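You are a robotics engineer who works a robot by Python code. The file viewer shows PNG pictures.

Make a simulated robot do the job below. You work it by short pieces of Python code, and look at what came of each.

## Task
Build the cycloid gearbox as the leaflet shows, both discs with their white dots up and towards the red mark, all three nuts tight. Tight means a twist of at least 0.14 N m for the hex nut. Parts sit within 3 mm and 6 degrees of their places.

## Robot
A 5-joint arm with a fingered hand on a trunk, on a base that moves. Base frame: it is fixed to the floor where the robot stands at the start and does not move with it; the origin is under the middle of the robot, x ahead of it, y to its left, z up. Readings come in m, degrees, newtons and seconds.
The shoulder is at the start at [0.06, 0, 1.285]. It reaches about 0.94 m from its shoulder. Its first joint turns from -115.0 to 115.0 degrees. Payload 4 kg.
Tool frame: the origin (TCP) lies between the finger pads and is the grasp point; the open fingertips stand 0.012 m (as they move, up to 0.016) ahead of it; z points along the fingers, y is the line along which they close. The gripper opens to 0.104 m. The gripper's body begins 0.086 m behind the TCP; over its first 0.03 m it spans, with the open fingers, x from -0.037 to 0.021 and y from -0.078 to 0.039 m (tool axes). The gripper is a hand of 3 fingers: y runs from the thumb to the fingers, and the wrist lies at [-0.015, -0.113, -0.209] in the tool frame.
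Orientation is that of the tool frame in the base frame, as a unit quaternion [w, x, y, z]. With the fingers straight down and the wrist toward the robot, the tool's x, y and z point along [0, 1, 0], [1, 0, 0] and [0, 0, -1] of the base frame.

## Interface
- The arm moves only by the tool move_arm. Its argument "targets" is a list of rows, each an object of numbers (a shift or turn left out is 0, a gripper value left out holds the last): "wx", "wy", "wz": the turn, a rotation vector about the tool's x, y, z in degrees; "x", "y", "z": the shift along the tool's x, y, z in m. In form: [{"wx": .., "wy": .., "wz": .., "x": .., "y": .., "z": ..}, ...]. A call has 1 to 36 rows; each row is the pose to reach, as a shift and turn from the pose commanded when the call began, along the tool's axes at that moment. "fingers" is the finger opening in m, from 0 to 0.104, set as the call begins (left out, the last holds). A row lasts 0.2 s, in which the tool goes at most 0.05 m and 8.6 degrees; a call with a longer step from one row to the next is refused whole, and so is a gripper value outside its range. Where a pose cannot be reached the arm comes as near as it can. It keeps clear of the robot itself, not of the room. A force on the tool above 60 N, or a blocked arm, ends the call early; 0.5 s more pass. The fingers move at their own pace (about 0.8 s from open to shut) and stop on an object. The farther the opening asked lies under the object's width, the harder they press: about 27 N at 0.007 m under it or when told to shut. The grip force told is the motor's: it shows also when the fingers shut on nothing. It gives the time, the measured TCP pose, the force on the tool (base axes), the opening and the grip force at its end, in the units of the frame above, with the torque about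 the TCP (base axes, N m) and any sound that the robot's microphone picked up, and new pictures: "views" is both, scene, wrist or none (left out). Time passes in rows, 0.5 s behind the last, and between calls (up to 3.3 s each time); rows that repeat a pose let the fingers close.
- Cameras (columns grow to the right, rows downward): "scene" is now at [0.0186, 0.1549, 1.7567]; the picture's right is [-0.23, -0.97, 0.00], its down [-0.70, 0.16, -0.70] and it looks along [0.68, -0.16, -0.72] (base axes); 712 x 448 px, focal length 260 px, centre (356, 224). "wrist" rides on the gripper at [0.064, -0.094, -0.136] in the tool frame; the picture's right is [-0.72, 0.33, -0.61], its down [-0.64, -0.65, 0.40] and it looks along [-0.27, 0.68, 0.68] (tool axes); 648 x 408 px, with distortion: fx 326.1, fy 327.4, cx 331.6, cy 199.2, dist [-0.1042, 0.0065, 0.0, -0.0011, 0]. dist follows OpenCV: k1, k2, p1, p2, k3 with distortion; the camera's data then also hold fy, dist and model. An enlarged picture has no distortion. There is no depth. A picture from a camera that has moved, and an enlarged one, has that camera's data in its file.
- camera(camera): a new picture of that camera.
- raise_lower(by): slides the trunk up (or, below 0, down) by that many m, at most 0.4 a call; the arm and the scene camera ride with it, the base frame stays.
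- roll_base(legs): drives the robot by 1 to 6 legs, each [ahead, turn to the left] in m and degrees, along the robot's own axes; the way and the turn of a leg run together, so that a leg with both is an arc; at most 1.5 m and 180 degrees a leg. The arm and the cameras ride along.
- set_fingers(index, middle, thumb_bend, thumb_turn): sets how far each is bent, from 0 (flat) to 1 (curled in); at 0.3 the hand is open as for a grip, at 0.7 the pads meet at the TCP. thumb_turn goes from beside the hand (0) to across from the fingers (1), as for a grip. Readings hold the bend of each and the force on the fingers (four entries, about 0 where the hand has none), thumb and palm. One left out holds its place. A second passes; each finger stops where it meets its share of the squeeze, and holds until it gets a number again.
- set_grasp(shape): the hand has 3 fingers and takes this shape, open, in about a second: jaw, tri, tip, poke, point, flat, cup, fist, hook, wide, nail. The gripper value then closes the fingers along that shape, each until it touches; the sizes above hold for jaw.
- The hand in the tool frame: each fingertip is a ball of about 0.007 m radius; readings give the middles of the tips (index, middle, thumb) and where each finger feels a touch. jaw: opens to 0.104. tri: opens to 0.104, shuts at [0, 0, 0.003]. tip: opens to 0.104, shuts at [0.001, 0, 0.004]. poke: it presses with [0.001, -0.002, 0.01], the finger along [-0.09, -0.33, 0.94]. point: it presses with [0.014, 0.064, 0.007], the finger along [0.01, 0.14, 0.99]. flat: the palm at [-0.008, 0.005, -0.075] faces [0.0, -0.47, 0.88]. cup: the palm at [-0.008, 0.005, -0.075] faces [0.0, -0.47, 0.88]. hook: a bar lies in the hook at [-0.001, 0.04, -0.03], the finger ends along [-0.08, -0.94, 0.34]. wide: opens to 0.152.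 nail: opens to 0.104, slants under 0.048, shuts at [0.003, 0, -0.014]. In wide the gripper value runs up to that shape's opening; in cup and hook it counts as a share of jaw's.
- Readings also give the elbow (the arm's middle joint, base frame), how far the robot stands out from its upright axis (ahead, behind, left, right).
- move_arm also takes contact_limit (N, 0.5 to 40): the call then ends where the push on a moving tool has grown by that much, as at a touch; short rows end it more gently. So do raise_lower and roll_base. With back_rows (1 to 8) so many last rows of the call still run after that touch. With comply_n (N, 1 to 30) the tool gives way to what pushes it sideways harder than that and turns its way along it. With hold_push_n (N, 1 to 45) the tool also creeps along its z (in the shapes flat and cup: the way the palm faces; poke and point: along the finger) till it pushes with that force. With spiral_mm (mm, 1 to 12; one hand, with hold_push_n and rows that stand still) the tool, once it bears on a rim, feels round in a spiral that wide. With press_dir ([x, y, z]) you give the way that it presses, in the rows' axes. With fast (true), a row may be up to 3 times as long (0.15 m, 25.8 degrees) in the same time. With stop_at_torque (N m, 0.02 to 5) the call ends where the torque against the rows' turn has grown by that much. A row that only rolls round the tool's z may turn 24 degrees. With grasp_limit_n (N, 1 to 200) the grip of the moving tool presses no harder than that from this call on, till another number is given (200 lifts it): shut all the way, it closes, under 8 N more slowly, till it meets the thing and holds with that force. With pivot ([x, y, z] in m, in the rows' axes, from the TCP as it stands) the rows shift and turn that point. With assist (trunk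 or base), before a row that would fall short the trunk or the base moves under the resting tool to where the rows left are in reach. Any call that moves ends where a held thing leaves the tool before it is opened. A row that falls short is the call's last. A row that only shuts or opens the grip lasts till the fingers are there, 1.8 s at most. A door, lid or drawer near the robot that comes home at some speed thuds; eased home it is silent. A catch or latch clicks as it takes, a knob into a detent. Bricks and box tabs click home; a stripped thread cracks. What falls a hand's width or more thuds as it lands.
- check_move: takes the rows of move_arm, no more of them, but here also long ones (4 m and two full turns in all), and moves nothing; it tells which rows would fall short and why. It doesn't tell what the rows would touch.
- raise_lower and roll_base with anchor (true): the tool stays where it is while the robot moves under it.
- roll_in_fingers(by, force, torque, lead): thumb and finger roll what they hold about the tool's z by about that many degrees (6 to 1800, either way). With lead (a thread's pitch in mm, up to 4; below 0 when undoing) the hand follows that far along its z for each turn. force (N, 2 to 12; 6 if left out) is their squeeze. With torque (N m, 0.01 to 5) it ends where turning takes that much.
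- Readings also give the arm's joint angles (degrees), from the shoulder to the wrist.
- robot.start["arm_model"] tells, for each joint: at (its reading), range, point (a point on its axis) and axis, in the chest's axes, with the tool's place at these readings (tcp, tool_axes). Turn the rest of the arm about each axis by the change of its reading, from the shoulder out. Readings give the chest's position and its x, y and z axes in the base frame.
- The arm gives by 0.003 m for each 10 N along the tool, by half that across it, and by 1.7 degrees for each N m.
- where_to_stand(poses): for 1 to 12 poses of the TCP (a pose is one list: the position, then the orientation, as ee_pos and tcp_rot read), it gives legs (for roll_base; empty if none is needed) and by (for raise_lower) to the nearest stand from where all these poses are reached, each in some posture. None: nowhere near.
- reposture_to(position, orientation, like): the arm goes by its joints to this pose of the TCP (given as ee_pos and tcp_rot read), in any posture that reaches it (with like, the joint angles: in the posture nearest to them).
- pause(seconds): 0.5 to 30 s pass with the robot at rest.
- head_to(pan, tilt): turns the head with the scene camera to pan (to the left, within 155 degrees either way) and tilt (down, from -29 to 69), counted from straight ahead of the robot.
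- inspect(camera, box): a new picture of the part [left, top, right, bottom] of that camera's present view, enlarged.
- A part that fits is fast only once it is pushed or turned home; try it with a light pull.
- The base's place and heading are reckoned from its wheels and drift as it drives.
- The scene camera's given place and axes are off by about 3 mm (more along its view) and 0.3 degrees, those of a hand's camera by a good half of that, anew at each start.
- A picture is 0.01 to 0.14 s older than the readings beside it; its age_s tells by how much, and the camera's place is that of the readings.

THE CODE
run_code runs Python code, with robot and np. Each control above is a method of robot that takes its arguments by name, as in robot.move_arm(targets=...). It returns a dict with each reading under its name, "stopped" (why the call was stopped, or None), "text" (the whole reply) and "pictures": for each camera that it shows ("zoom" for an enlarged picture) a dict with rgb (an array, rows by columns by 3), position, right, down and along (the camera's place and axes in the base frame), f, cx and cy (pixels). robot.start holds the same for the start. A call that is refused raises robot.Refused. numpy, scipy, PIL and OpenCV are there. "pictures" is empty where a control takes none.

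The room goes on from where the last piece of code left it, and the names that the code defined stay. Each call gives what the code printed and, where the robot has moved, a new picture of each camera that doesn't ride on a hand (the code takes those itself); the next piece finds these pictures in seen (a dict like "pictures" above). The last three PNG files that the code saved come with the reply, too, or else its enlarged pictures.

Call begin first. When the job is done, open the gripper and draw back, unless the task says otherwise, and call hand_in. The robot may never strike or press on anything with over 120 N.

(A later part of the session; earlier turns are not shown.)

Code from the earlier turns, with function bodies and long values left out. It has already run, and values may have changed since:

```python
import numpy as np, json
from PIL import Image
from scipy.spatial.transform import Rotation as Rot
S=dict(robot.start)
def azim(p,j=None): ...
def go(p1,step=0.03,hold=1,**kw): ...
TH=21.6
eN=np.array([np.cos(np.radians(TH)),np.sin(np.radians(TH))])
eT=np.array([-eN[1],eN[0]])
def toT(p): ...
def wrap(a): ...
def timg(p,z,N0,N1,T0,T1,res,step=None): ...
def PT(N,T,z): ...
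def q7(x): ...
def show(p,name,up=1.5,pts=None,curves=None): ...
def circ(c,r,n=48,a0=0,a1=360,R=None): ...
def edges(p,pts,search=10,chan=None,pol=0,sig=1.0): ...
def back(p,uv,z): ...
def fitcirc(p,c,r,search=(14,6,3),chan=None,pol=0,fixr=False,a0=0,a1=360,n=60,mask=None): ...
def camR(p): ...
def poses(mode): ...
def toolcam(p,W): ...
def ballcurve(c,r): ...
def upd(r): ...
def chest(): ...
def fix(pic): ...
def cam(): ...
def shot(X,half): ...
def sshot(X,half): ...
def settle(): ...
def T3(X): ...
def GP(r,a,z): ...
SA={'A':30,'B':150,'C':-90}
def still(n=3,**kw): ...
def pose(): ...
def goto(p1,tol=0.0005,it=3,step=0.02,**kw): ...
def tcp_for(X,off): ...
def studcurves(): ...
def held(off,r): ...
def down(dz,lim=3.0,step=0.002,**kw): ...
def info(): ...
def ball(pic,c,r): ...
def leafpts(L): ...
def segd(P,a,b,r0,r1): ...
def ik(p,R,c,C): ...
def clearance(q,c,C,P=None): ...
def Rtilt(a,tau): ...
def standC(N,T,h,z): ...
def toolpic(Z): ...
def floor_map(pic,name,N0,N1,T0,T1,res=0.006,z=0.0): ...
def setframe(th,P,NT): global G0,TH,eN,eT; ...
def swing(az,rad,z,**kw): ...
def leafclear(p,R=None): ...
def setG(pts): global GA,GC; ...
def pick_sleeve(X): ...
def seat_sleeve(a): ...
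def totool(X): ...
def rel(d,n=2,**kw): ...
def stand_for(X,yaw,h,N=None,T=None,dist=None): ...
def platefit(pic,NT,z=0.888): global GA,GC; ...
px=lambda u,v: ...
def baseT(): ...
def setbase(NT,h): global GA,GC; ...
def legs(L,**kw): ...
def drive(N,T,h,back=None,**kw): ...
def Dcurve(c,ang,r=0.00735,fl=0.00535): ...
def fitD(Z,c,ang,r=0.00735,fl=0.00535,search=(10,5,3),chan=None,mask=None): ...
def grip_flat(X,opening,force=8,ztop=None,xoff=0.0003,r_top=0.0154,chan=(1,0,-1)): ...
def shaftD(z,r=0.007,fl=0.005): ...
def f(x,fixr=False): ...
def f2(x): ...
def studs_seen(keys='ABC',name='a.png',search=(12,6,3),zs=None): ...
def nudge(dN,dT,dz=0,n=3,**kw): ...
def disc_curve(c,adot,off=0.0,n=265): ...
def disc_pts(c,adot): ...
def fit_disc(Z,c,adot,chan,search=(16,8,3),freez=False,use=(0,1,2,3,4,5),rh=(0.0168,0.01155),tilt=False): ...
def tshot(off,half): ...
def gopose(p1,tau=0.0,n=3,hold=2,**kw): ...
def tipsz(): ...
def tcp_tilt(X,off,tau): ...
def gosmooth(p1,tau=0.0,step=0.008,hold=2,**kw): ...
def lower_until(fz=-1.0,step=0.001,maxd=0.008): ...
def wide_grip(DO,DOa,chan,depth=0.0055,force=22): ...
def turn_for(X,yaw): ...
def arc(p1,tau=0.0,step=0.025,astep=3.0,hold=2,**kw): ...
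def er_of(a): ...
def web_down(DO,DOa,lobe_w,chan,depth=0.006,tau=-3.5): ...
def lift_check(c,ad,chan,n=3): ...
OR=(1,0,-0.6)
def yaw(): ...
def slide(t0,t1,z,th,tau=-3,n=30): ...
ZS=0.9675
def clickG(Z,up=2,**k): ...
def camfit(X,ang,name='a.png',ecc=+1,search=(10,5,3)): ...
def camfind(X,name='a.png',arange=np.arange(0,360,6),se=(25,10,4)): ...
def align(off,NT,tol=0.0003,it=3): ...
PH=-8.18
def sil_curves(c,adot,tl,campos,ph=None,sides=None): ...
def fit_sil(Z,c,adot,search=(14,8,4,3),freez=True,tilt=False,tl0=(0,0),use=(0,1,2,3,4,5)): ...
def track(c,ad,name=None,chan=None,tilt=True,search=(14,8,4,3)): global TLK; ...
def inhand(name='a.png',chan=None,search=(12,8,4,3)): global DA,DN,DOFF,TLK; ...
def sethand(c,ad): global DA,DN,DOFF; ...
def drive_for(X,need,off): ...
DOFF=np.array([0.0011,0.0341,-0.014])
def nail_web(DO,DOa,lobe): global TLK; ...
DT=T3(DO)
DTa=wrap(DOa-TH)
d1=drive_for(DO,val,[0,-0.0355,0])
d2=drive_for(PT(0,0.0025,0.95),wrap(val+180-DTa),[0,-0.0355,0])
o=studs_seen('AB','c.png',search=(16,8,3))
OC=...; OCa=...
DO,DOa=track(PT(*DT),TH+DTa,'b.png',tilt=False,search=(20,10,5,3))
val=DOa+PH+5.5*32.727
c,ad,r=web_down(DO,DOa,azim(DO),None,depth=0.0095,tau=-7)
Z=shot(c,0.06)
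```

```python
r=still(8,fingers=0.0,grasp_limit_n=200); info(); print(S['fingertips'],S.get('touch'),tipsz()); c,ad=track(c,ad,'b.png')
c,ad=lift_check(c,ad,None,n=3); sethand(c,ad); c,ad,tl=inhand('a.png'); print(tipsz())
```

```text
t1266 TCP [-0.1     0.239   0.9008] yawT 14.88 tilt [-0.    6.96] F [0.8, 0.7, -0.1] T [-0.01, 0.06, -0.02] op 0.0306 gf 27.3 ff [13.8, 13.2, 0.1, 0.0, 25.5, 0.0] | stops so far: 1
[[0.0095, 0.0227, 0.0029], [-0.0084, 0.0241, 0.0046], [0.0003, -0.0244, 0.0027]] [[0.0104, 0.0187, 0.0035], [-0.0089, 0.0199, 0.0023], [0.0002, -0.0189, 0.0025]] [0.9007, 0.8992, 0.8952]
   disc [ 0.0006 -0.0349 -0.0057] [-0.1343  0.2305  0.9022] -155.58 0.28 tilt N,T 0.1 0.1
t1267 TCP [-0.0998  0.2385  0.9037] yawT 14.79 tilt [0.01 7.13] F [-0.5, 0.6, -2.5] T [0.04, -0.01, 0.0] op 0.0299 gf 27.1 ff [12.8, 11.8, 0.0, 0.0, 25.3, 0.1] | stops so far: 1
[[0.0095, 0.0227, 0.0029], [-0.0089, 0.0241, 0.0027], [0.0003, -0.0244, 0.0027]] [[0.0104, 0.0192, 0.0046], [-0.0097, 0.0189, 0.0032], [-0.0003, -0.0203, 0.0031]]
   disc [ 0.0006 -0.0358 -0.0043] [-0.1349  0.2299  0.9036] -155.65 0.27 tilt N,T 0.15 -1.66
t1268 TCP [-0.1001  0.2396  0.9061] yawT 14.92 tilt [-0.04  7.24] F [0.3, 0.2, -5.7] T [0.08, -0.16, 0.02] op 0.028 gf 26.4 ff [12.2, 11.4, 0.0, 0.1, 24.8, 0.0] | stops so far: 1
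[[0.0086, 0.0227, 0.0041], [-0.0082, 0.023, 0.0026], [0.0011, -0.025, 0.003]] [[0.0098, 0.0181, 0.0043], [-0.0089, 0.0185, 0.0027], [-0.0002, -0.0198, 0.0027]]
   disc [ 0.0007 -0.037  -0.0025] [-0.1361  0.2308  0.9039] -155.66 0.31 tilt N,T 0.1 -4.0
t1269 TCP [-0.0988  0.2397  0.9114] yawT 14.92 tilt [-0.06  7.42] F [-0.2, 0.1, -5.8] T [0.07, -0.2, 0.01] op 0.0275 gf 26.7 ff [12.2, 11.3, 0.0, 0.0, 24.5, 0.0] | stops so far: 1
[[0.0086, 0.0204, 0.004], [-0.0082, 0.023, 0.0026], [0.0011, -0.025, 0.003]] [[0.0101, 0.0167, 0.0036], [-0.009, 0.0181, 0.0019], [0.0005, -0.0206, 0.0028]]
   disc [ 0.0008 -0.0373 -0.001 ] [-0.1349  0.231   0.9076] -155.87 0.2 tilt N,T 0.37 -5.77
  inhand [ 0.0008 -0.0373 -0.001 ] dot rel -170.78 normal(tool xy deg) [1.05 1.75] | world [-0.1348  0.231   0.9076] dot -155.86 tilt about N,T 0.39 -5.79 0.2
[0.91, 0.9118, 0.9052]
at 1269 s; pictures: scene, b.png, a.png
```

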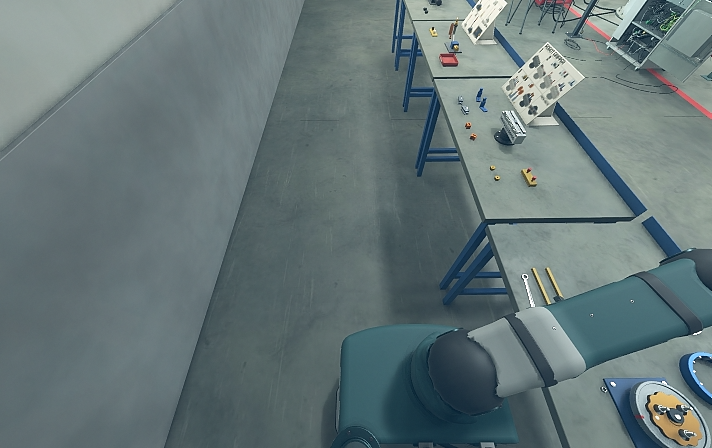

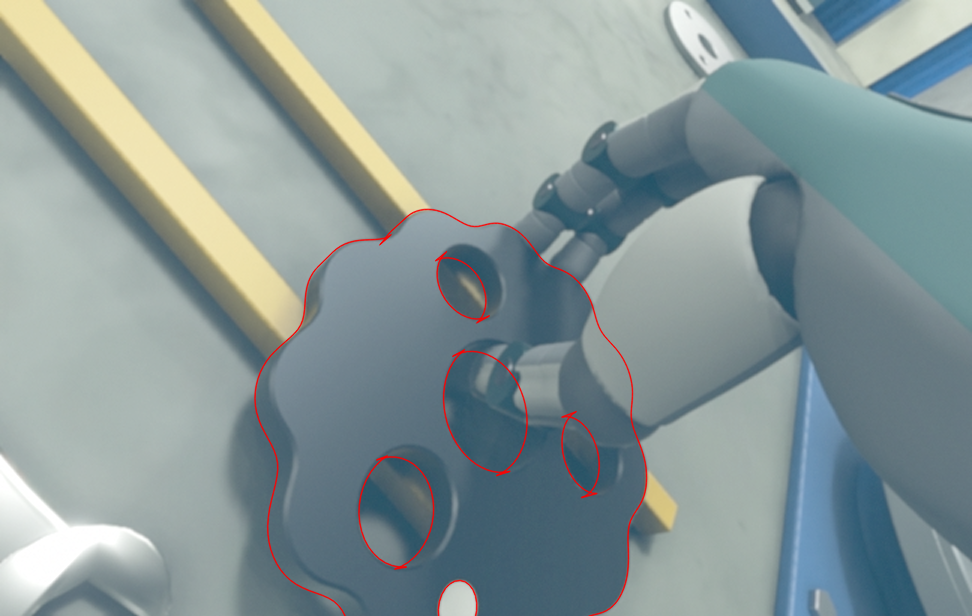

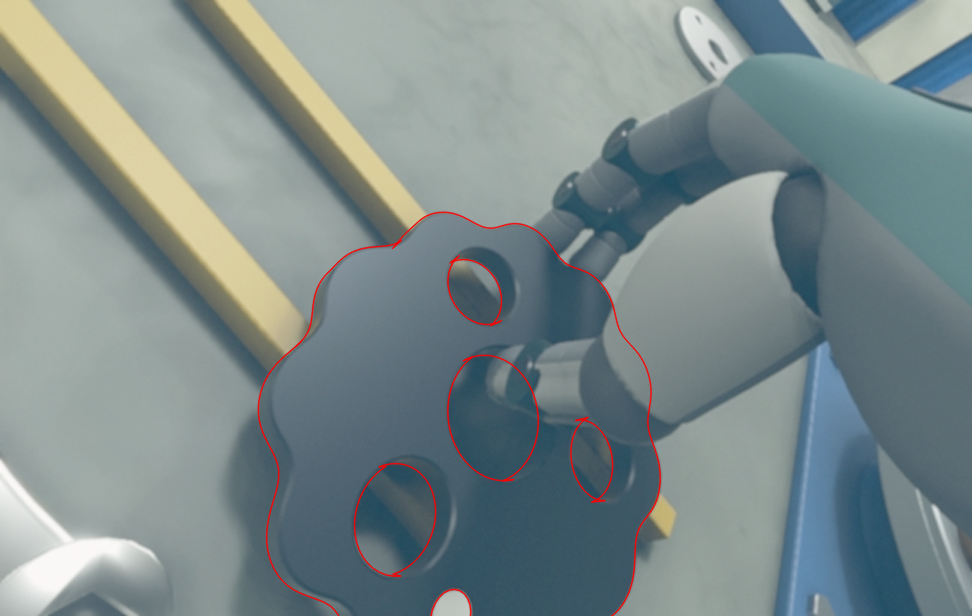

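```python
gopose(tcp_tilt(c+[0,0,-0.001],DOFF,-3.0),-3.0,n=3,hold=0)
r=down(0.008,lim=4,step=0.001); lower_until(-0.8); still(5,fingers=0.049); info()
TLK=np.zeros(2); c,ad=track(c-[0,0,0.005],ad,None,tilt=False); print(tipsz())
th=np.array(S['fingertips'][2]); X=np.r_[(c+0.0028*er_of(azim(c)))[:2],0.897]
gopose(tcp_tilt(X,th,-3.5),-3.5); gopose(tcp_tilt(X,th,-3.5),-3.5,n=1)
r=down(tipsz()[2]-(c[2]-0.0112),lim=2,step=0.001); info(); print(tipsz(),c[2])
r=still(8,fingers=0.0,grasp_limit_n=200); info(); print(S['fingertips'],S.get('touch'),tipsz()); c,ad=track(c,ad,'b.png')
c,ad=lift_check(c,ad,None,n=3); sethand(c,ad); c,ad,tl=inhand('a.png'); print(tipsz())
```

```text
t1272 TCP [-0.0994  0.24    0.9019] yawT 14.71 tilt [0.14 2.6 ] F [-0.1, -1.9, 1.6] T [0.07, -0.1, 0.0] op 0.0276 gf 27.1 ff [12.6, 11.3, 0.0, 0.0, 25.4, 0.0] | stops so far: 1
t1275 TCP [-0.0996  0.2401  0.9023] yawT 14.65 tilt [0.19 2.4 ] F [0.6, 0.0, -0.2] T [0.04, 0.03, 0.0] op 0.0493 gf 0.1 ff [0.0, 0.0, 0.0, 0.1, 0.1, 0.0] | stops so far: 1
   disc [ 0.0013 -0.0369 -0.0013] [-0.1357  0.2321  0.902 ] -156.35 0.29 tilt N,T 0.0 0.0
[0.9003, 0.8994, 0.8974]
t1278 TCP [-0.1013  0.2411  0.8967] yawT 15.08 tilt [0.02 3.58] F [0.6, 0.5, -0.1] T [-0.01, 0.01, -0.04] op 0.0493 gf 0.1 ff [0.1, 0.0, 0.0, 0.1, 0.1, 0.0] | stops so far: 1
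[0.8954, 0.8945, 0.8911] 0.9019741599831607
t1282 TCP [-0.1017  0.2415  0.8958] yawT 15.12 tilt [0.02 3.85] F [0.0, -1.0, 0.4] T [0.07, -0.13, -0.03] op 0.0284 gf 27.0 ff [14.8, 12.7, 0.0, 0.0, 26.8, 0.0] | stops so far: 1
[[0.009, 0.0235, 0.0037], [-0.009, 0.0216, 0.0037], [-0.0001, -0.0241, 0.0029]] [[0.0097, 0.0198, 0.0042], [-0.0093, 0.018, 0.0034], [0.0011, -0.0204, 0.0006]] [0.8936, 0.8935, 0.8912]
   disc [ 0.0005 -0.0362 -0.0093] [-0.1374  0.2324  0.9026] -157.1 0.27 tilt N,T 0.19 0.1
t1283 TCP [-0.1014  0.2419  0.9003] yawT 15.13 tilt [0.   3.83] F [0.1, -0.2, -3.8] T [0.03, -0.14, 0.01] op 0.0275 gf 26.5 ff [14.4, 12.6, 0.0, 0.0, 26.7, 0.0] | stops so far: 1
[[0.0087, 0.0219, 0.0042], [-0.009, 0.0216, 0.0037], [-0.0004, -0.0243, 0.0037]] [[0.0091, 0.0192, 0.0037], [-0.0107, 0.0174, 0.0041], [0.0002, -0.0199, 0.0033]]
   disc [ 0.001  -0.0369 -0.0062] [-0.1376  0.2332  0.904 ] -157.5 0.25 tilt N,T 0.15 -3.05
t1284 TCP [-0.1016  0.2423  0.9036] yawT 15.16 tilt [-0.04  4.02] F [0.0, 0.6, -5.6] T [0.11, -0.19, 0.03] op 0.0269 gf 27.0 ff [12.7, 11.9, 0.0, 0.1, 26.0, 0.0] | stops so far: 1
[[0.0087, 0.0219, 0.0042], [-0.0062, 0.0218, 0.004], [-0.0004, -0.0243, 0.0037]] [[0.0101, 0.0185, 0.0042], [-0.0086, 0.0186, 0.0041], [0.0009, -0.0197, 0.0027]]
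   disc [ 0.0009 -0.0372 -0.0052] [-0.138   0.2334  0.9061] -156.67 0.25 tilt N,T 0.76 -4.33
t1285 TCP [-0.1011  0.241   0.9091] yawT 15.08 tilt [-0.04  3.96] F [0.7, -0.7, -6.2] T [0.12, -0.18, -0.01] op 0.0263 gf 26.5 ff [13.7, 12.2, 0.1, 0.0, 26.7, 0.0] | stops so far: 1
[[0.0087, 0.0219, 0.0042], [-0.0071, 0.0218, 0.0039], [-0.0004, -0.0243, 0.0037]] [[0.0096, 0.0193, 0.0045], [-0.0093, 0.0174, 0.0042], [0.0006, -0.0202, 0.0027]]
   disc [ 0.0008 -0.037  -0.0051] [-0.1374  0.2321  0.9116] -157.09 0.2 tilt N,T 1.66 -3.79
  inhand [ 0.0008 -0.037  -0.0051] dot rel -172.22 normal(tool xy deg) [-0.67 -0.08] | world [-0.1374  0.2322  0.9116] dot -157.13 tilt about N,T 1.66 -3.74 0.22
[0.9064, 0.9067, 0.9037]
at 1285 s; pictures: scene, b.png, a.png
```

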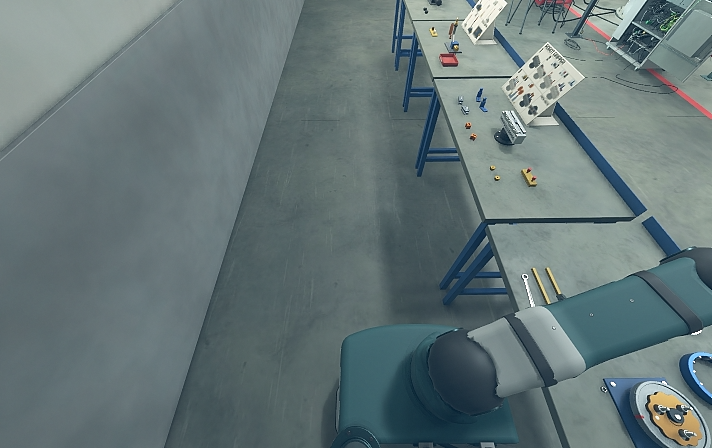

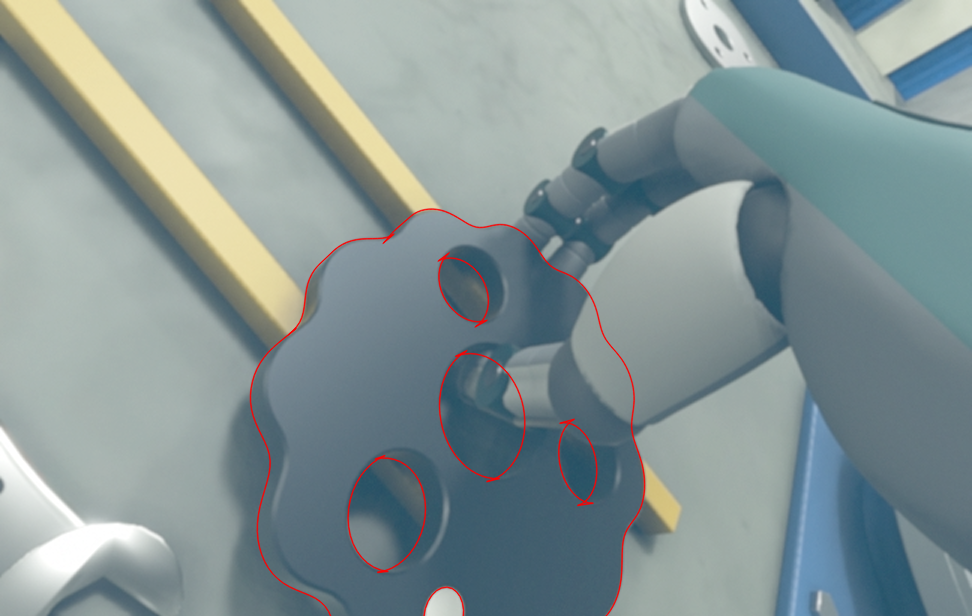

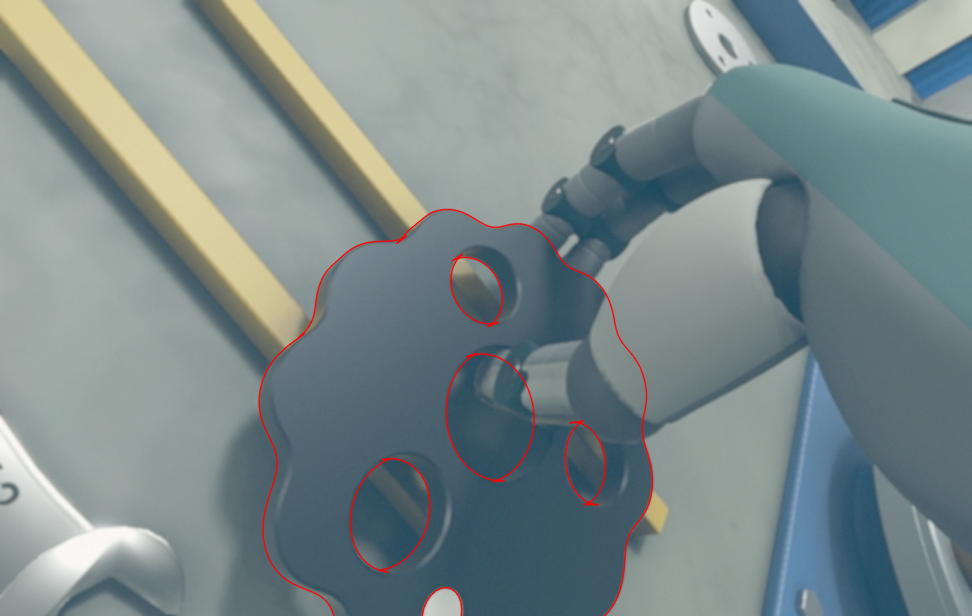

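```python
TAU=0.0
r=arc(tcp_tilt(PT(-0.11,0.22,0.95),DOFF,TAU),TAU,step=0.007,hold=0); c,ad,tl=inhand(None)
if not r['stopped'] and DOFF[2]<-0.002:
    r=arc(tcp_tilt(PT(-0.07,0.17,0.992),DOFF,TAU),TAU,step=0.009,hold=0); c,ad,tl=inhand(None)
    if not r['stopped'] and DOFF[2]<-0.001:
        r=arc(tcp_tilt(PT(0,0.002,0.992),DOFF,TAU),TAU,step=0.012); info(); c,ad,tl=inhand('a.png'); print(tipsz())
```

```text
inhand [ 0.001  -0.0369 -0.0046] dot rel -172.73 normal(tool xy deg) [-0.57 -0.57] | world [-0.1103  0.2202  0.949 ] dot -159.75 tilt about N,T 0.77 -0.25 0.21
  inhand [ 0.0011 -0.0369 -0.0044] dot rel -172.77 normal(tool xy deg) [-0.61 -0.7 ] | world [-0.0703  0.1711  0.9915] dot -165.04 tilt about N,T 0.6 -0.47 0.21
t1295 TCP [ 0.0367 -0.0052  0.9886] yawT -8.21 tilt [0.02 0.06] F [0.3, 0.6, -5.6] T [-0.02, -0.21, 0.02] op 0.0264 gf 26.8 ff [14.1, 12.5, 0.0, 0.0, 26.7, 0.1] | stops so far: 1
  inhand [ 0.0012 -0.037  -0.0038] dot rel -172.76 normal(tool xy deg) [-0.27 -1.19] | world [3.000e-04 1.300e-03 9.923e-01] dot 179.04 tilt about N,T 0.11 -1.28 0.21
[0.9846, 0.9847, 0.9858]
at 1295 s; pictures: scene, a.png
```

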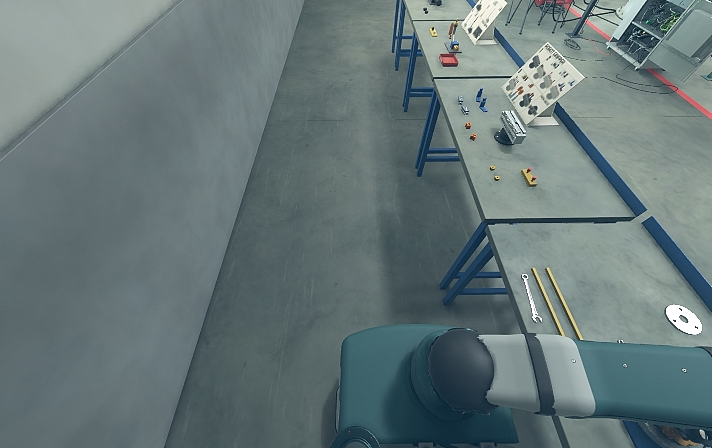

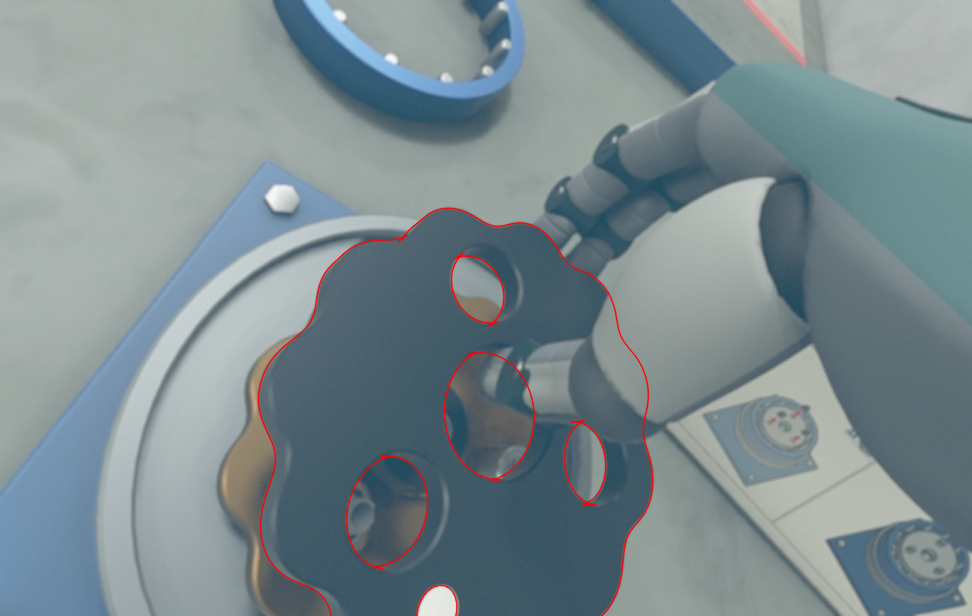

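```python
align(DOFF,(-0.0002,0.0024),it=1)
r=down(0.023,lim=2.5,step=0.003); info(); c,ad,tl=inhand('b.png')
if not r['stopped']:
    align(DOFF,(-0.0002,0.0024),it=2)
    r=down(0.014,lim=2.5,step=0.001); info(); c,ad,tl=inhand('a.png'); print(tipsz())
```

```text
aligned [-1.000e-04  2.900e-03  9.922e-01]
t1298 TCP [ 0.036  -0.0039  0.9651] yawT -8.14 tilt [ 0.02 -0.01] F [-0.1, 0.2, -5.7] T [-0.03, -0.21, 0.01] op 0.0262 gf 27.0 ff [14.2, 14.0, 0.0, 0.0, 27.4, 0.0] | stops so far: 1
  inhand [ 0.0022 -0.0364 -0.0044] dot rel -174.53 normal(tool xy deg) [ 1.55 -0.28] | world [3.000e-04 3.400e-03 9.695e-01] dot 177.33 tilt about N,T -1.55 -0.05 0.24
aligned [6.000e-04 2.400e-03 9.701e-01]
t1302 TCP [ 0.0359 -0.0049  0.9622] yawT -8.21 tilt [0.03 0.02] F [-1.6, 0.6, -5.4] T [0.01, -0.18, 0.0] op 0.027 gf 27.2 ff [14.1, 12.2, 0.0, 0.0, 27.3, 0.1] | stops so far: 1
stopped in row 7: touch
  inhand [ 0.0003 -0.0373 -0.0041] dot rel -171.48 normal(tool xy deg) [ 0.24 -1.17] | world [-9.000e-04  6.000e-04  9.662e-01] dot -179.69 tilt about N,T -0.38 -1.15 0.28
[0.9585, 0.9585, 0.9594]
at 1302 s; pictures: scene, b.png, a.png
```

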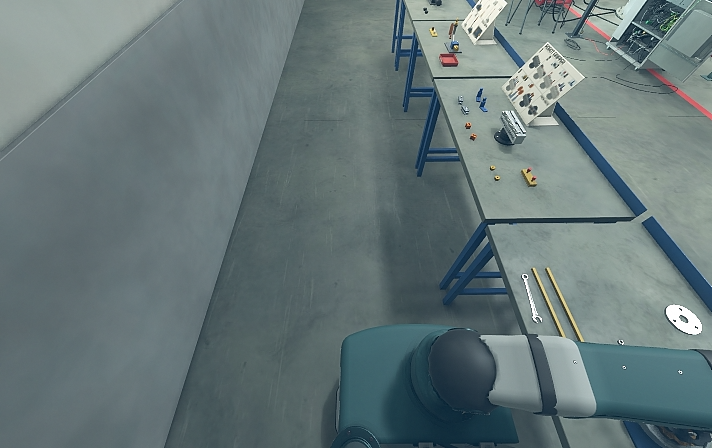

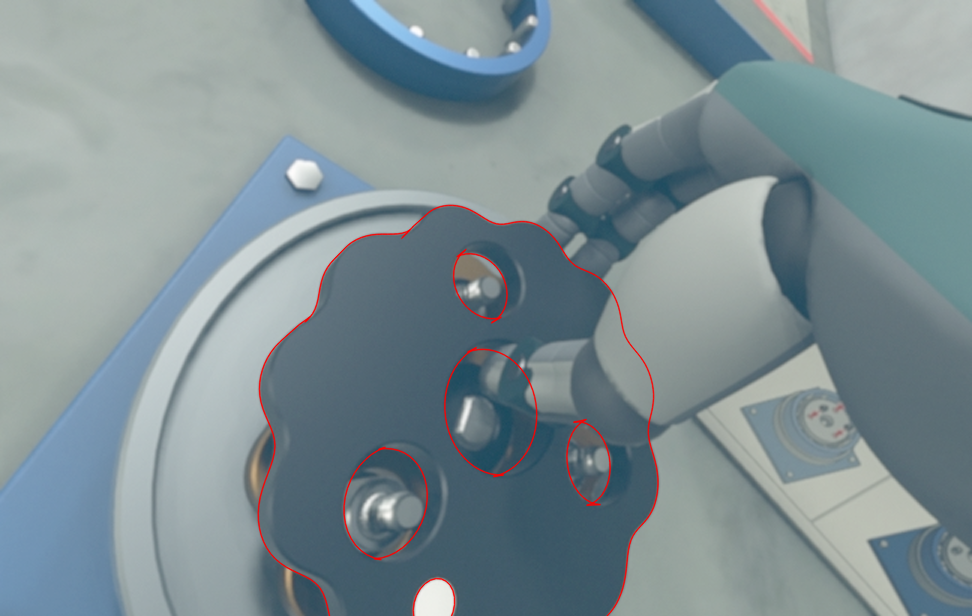

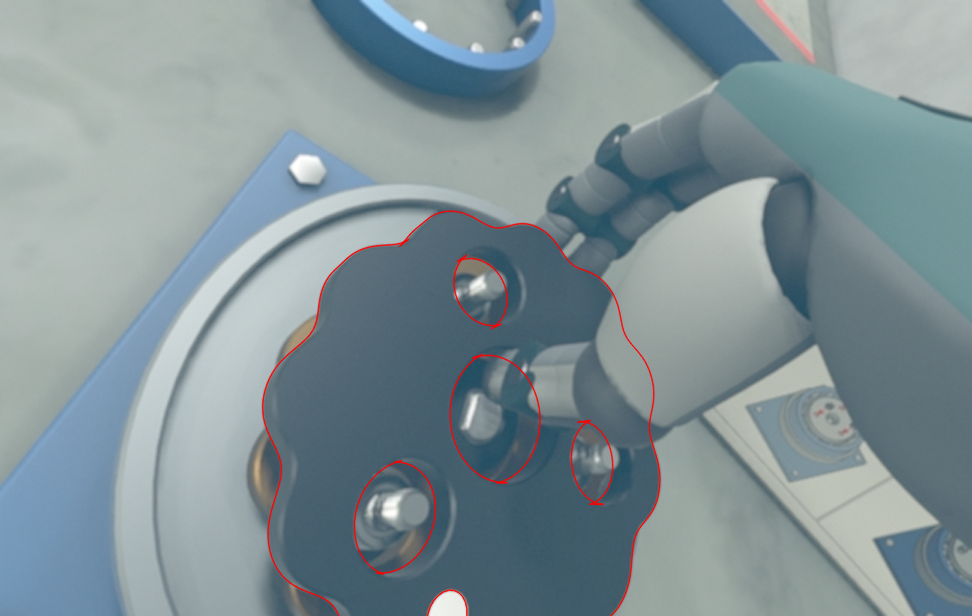

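```python
nudge(0.0007,0.0018,0.0005,n=3); c,ad,tl=inhand(None)
for k in range(4):
    p,R=pose(); rel(R.T@[0,0,-0.001],3); print(T3(pose()[0]),S['wrist_force'],tipsz())
    if S['wrist_force'][2]>-4.5: break
c,ad,tl=inhand('a.png')
```

```text
inhand [ 0.001  -0.0374 -0.004 ] dot rel -172.22 normal(tool xy deg) [ 0.24 -1.27] | world [-1.000e-04  2.400e-03  9.667e-01] dot 179.65 tilt about N,T -0.41 -1.29 0.29
[ 0.0368 -0.004   0.9624] [0.4, 0.2, -3.5] [0.9587, 0.9587, 0.9596]
  inhand [ 0.0028 -0.0376 -0.0036] dot rel -174.11 normal(tool xy deg) [ 0.3  -2.14] | world [-0.      0.0042  0.966 ] dot 177.72 tilt about N,T -0.54 -2.1 0.23
at 1304 s; pictures: scene, a.png
```

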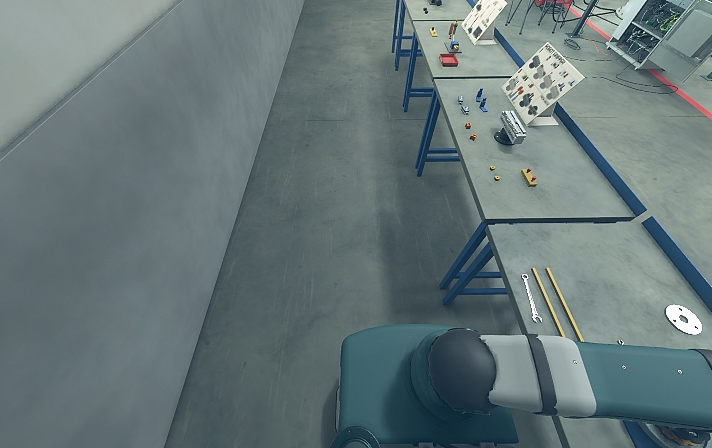

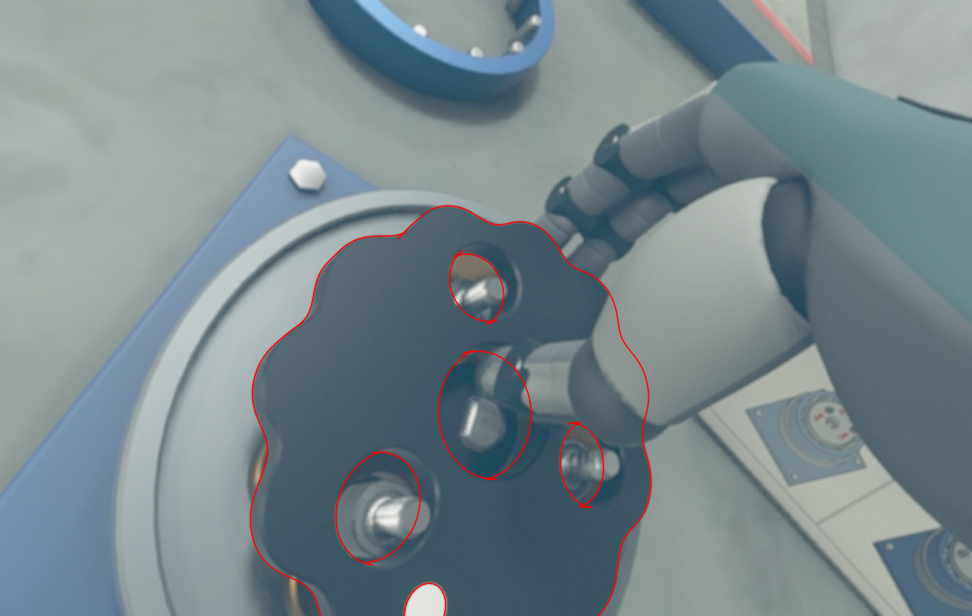

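```python
for k in range(3):
    t=toT(c); e=np.array([-0.0001,0.0024])-t
    if np.linalg.norm(e)<0.0007: break
    nudge(e[0]*0.7,e[1]*0.7,0.0003 if k==0 else 0,n=3); c,ad,tl=inhand(None)
info()
r=upd(robot.set_fingers(index=0.49,middle=0.50)); info()
p,R=pose(); Z=shot(PT(0,0.0025,0.952),0.07); show(Z,'b.png')
down(-0.03,lim=3,step=0.004); go(PT(0.025,-0.003,1.02),hold=2,fingers=0.08); settle()
TLK=np.zeros(2); c,ad=track(PT(0,0.0025,0.952),TH+180,'a.png',search=(20,12,6,3))
```

```text
inhand [ 0.0025 -0.0377 -0.0036] dot rel -173.82 normal(tool xy deg) [ 0.27 -2.27] | world [-4.000e-04  3.300e-03  9.655e-01] dot 177.97 tilt about N,T -0.56 -2.16 0.22
  inhand [ 0.0025 -0.0376 -0.0035] dot rel -173.81 normal(tool xy deg) [ 0.31 -2.37] | world [2.000e-04 2.500e-03 9.647e-01] dot 178.04 tilt about N,T -0.65 -2.24 0.24
t1305 TCP [ 0.0371 -0.0053  0.9612] yawT -8.15 tilt [-0.02 -0.06] F [-0.1, 0.6, -5.4] T [0.05, -0.19, -0.03] op 0.0269 gf 26.9 ff [14.5, 12.0, 0.1, 0.0, 27.5, 0.0] | stops so far: 1
t1307 TCP [ 0.036  -0.0064  0.9605] yawT -8.22 tilt [-0.02 -0.03] F [-0.6, -0.3, 2.9] T [-0.04, 0.07, -0.02] op 0.0445 gf 1.5 ff [0.1, 0.1, 0.0, 0.0, 2.8, 0.0] | stops so far: 1
   disc [ 0.0032 -0.0291  0.0614] [-0.0029  0.0036  0.958 ] 177.63 1.98 tilt N,T 18.47 -13.76
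at 1311 s; pictures: scene, b.png, a.png
```

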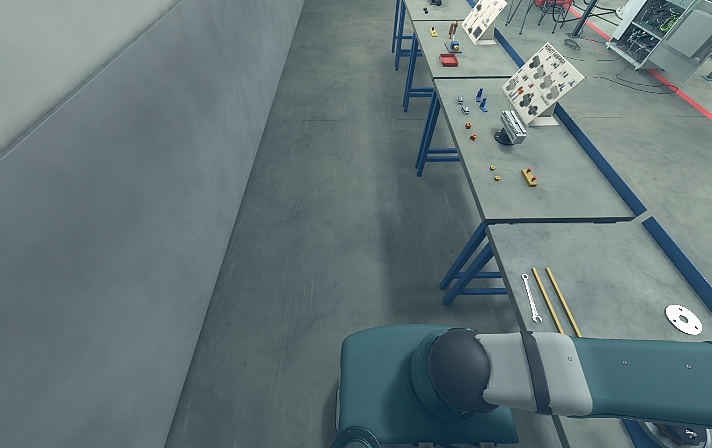

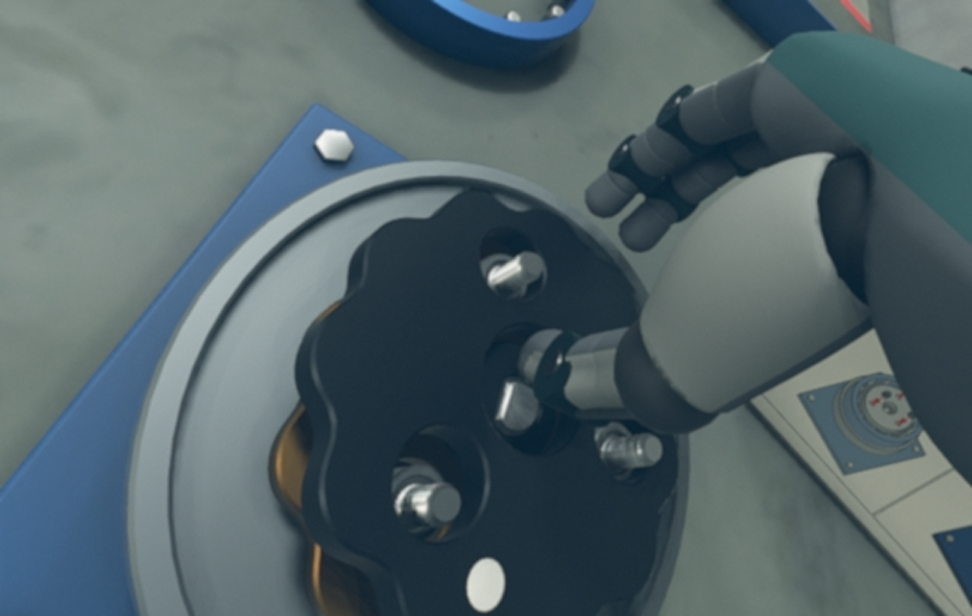

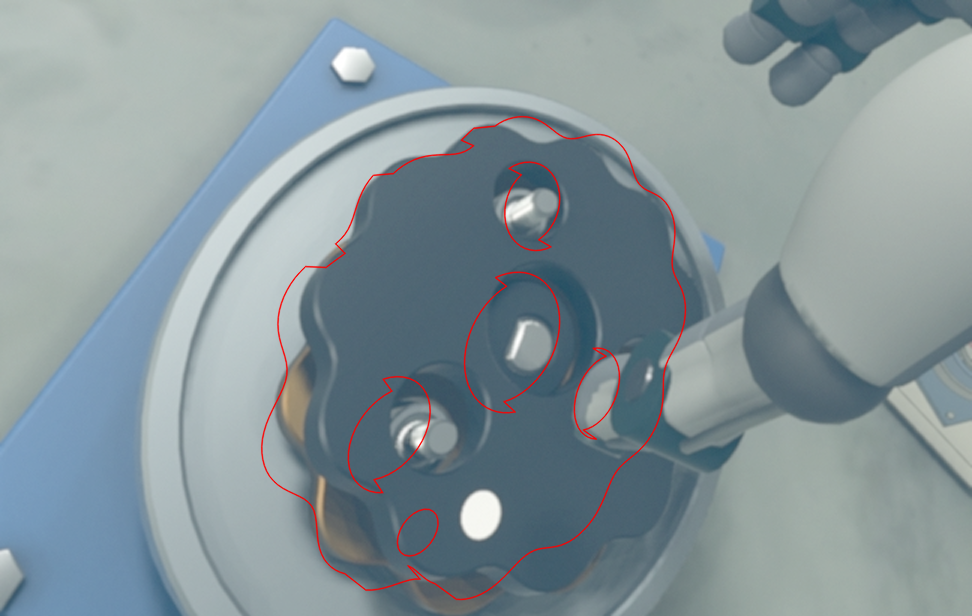

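```python
def bright(im,g=0.5,k=1.15): return np.clip((np.asarray(im)/255.)**g*255*k,0,255).astype(np.uint8)
go(PT(0.03,-0.03,1.04),hold=2,fingers=0.1); settle()
Z=shot(PT(0,0.0025,0.955),0.068); Z2=dict(Z); Z2['rgb']=bright(Z['rgb']); show(Z2,'a.png',up=2)
Image.fromarray(bright(timg(Z,0.96,-0.07,0.07,-0.07,0.07,0.00015,0.01))).save('b.png')
upd(robot.head_to(pan=-60,tilt=55)); Zs=sshot(PT(0,0,0.95),0.08); Zs2=dict(Zs); Zs2['rgb']=bright(Zs['rgb']); show(Zs2,'c.png')
```

```text
at 1314 s; pictures: scene, a.png, b.png, c.png
```

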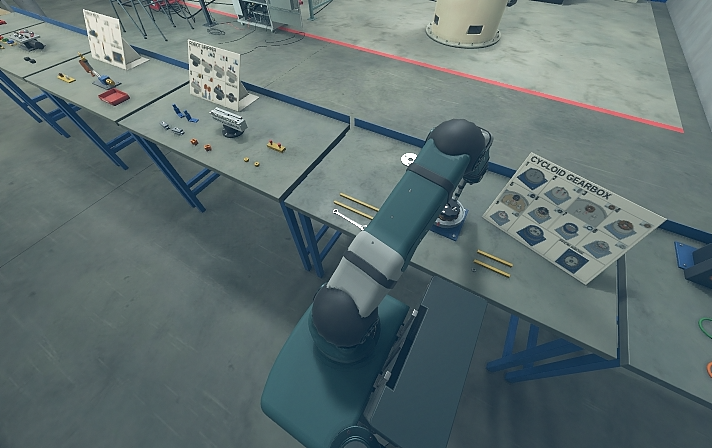

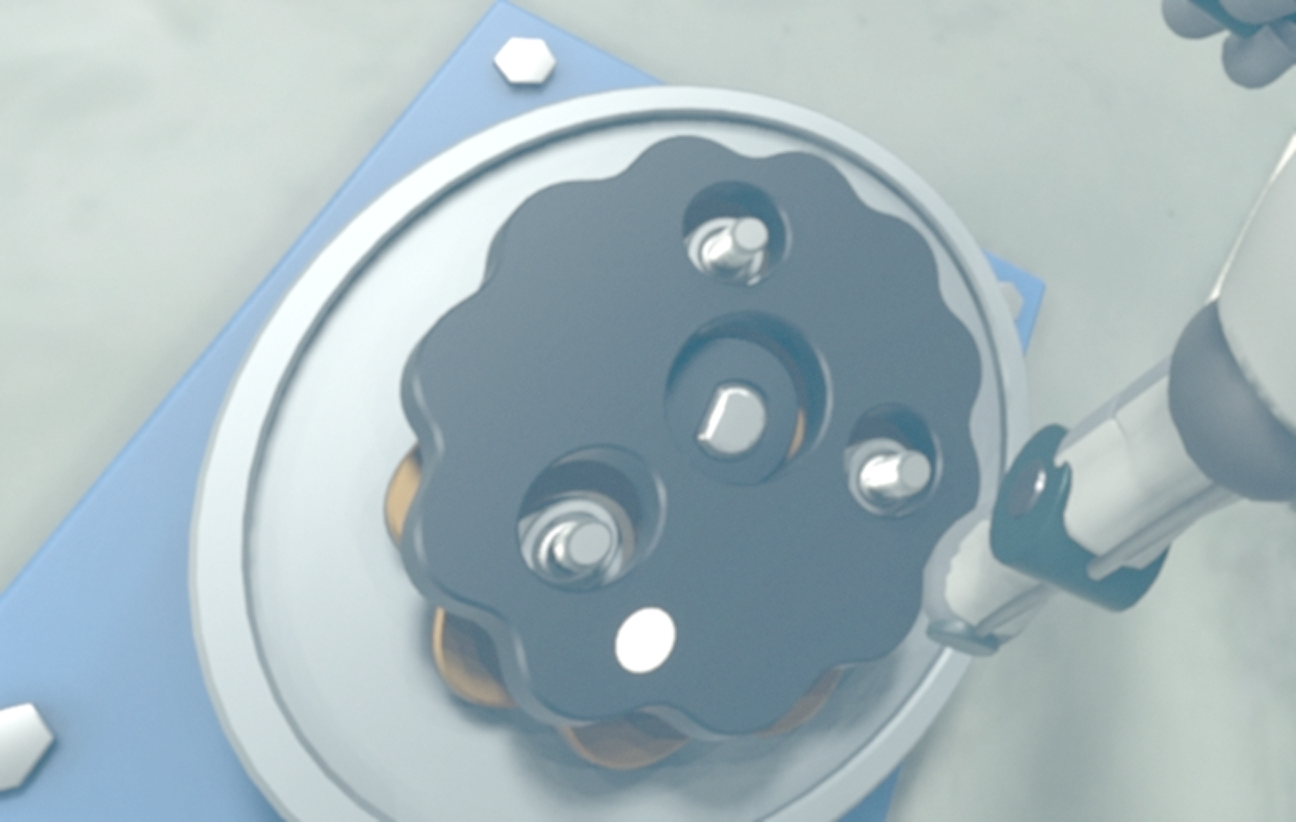

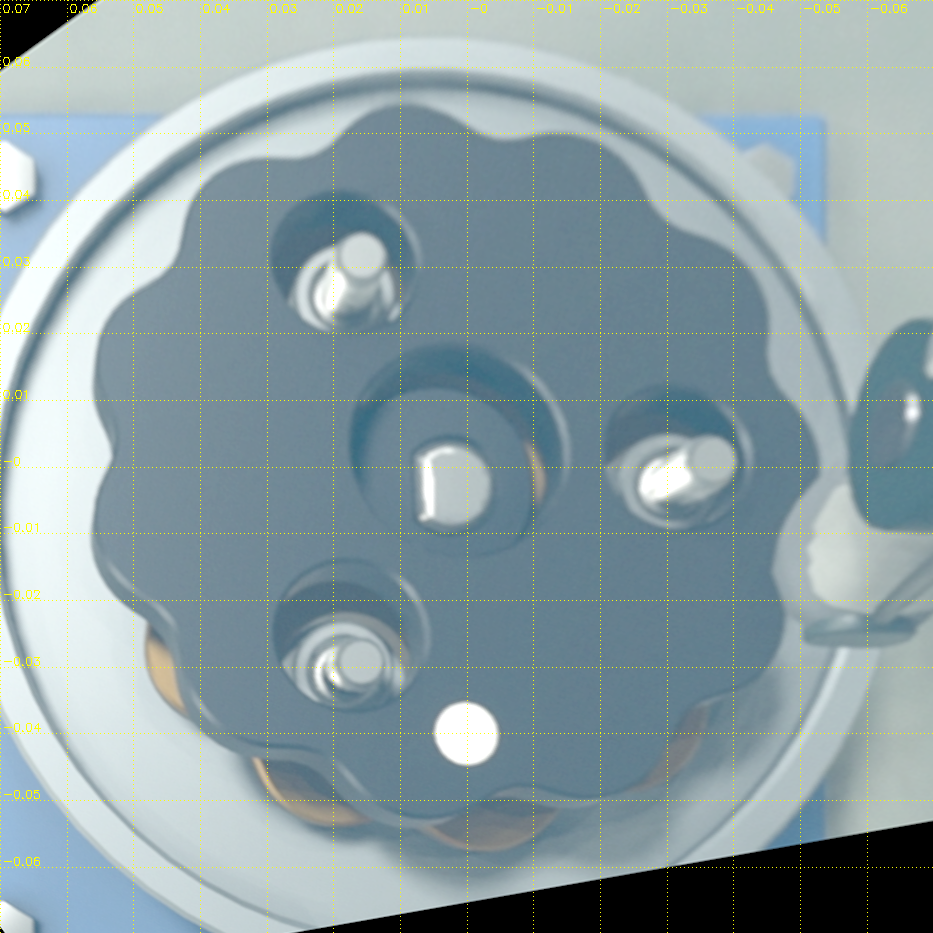

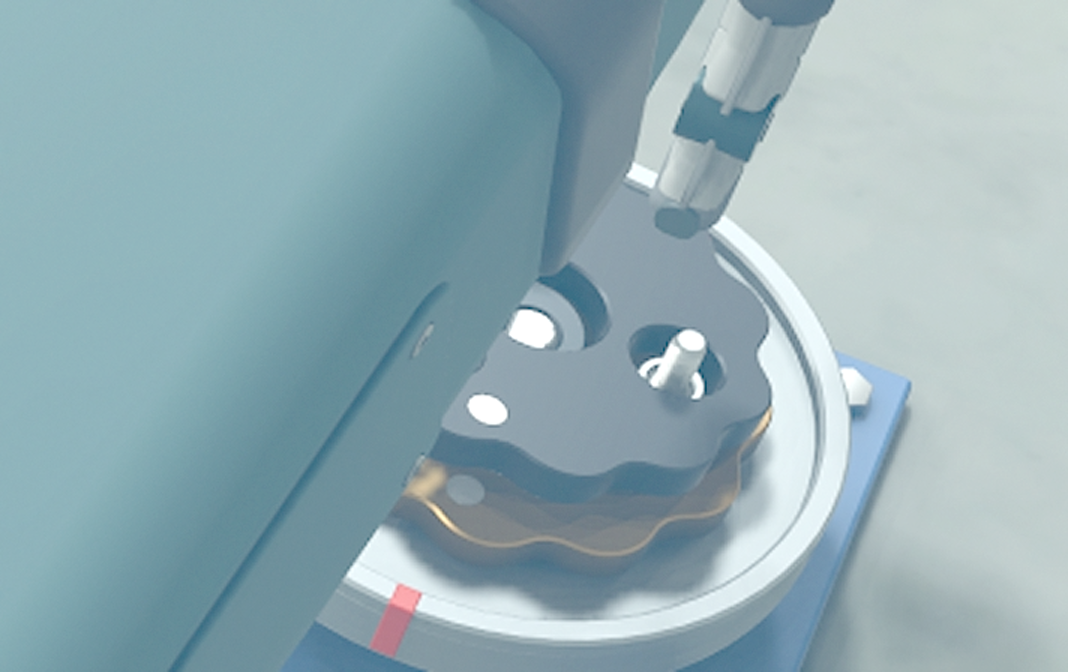

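```python
def disc_curve(c,adot,off=0.0,n=265):
    t=np.linspace(0,360,n); ph=np.radians(11*(t-PH)); r=0.05455+off+0.00243*np.cos(ph)-0.00025*np.cos(2*ph); a=np.radians(t+adot)
    return np.array(c)+np.stack([r*np.cos(a),r*np.sin(a),0*a],1)
def topcurves(c,ad,tl):
    cv=[circ(c,0.0168,60)]+[circ(x,0.01155,44) for x in disc_pts(c,ad)]; Rm=Rot.from_rotvec(np.radians(np.r_[tl,0])).as_matrix()
    return [(x-c)@Rm.T+c for x in cv]
def blackfit(c0,tl0=(0,0),name='a.png',search=(12,8,4,3),ad0=None):
    Z=shot(PT(0,0.0025,0.955),0.068); c,ad,e,cv,tl=fit_sil(Z,c0,TH+180 if ad0 is None else ad0,search=search,tilt=True,tl0=tl0,use=(4,5))
    print(T3(c),'dot',round(wrap(ad-TH),2),'tilt about N,T',round(tl@eN,2),round(tl@eT,2),round(e,2)); Z['rgb']=bright(Z['rgb'],0.8); show(Z,name,up=2,curves=cv[4:]+topcurves(c,ad,tl)); return c,ad,tl
c,ad,tl=blackfit(PT(0.002,0.001,0.958),4*eT+2*eN)
```

```text
[3.400e-03 5.000e-04 9.569e-01] dot 179.3 tilt about N,T 3.99 7.72 0.1
at 1314 s; pictures: a.png
```

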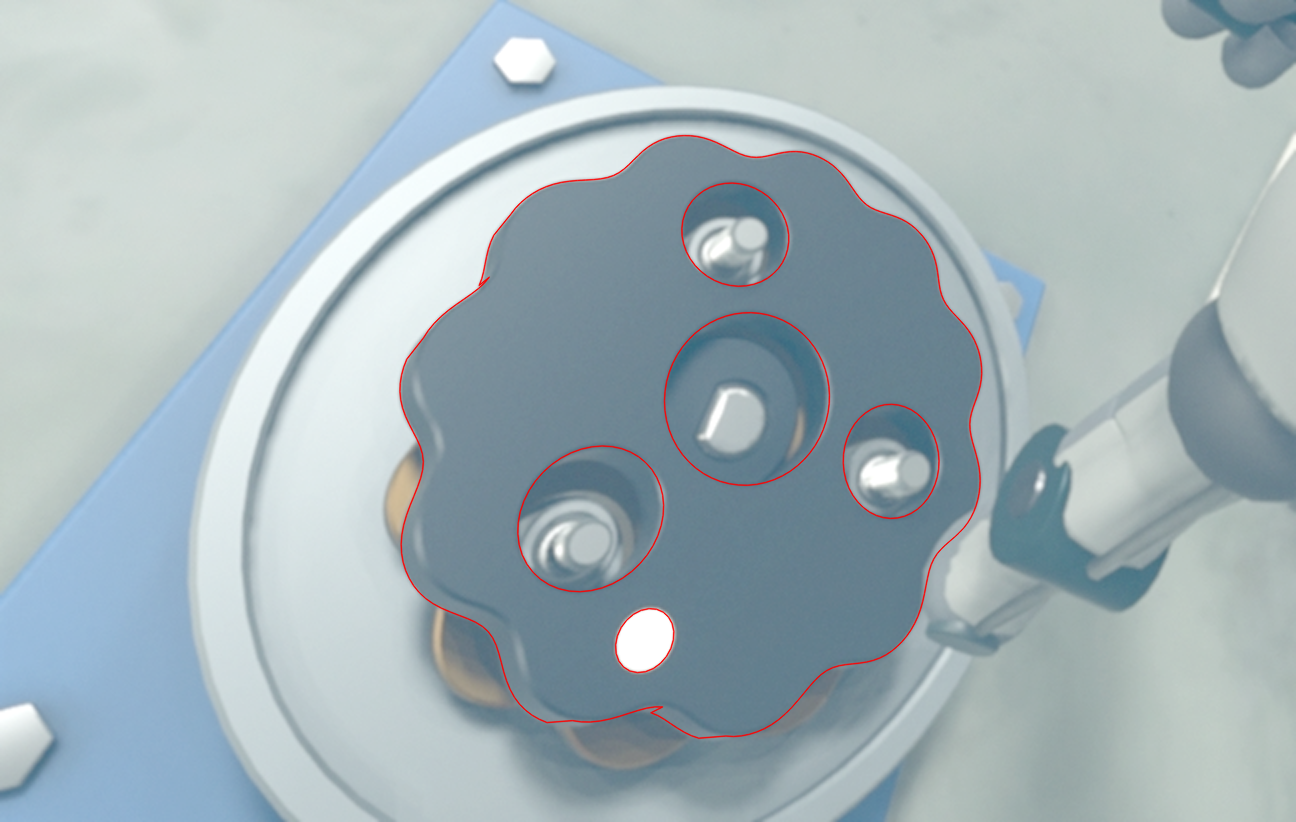

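```python
upd(robot.set_grasp(shape='poke')); print(S['fingertips'],S['bend'])
tip=np.array(S['fingertips'][0])
va=TH+179.3+PH+4.5*32.727; print('valleys',wrap(va-TH),wrap(va-TH+32.727),'lobe',wrap(va-TH+16.36))
X=c+0.070*er_of(TH-24); X[2]=0.985
goto(tcp_for(X,tip)); settle(); info(); print(leafclear(tcp_for(X-[0,0,0.04],tip)))
show(cam(),'a.png')
```

```text
[[0.0014, 0.0068, 0.0048], [-0.0087, -0.0024, -0.0415], [0.0109, 0.0013, -0.0389]] [0.67, 0.9, 1.0, 0.94]
valleys -41.60850000000005 -8.881500000000074 lobe -25.248500000000035
t1319 TCP [ 0.0595 -0.0279  0.9895] yawT -9.83 tilt [0.07 0.01] F [-0.6, -0.4, -0.8] T [-0.02, -0.01, 0.03] op 0.0 gf 0.1 ff [0.1, 0.0, 0.1, 0.0, 0.0, 0.0] | stops so far: 1
('palm', np.float64(0.124), [99.0, 71.0, 0.0, 66.0, 0.0, 6.0, 0.0])
at 1319 s; pictures: scene, a.png
```

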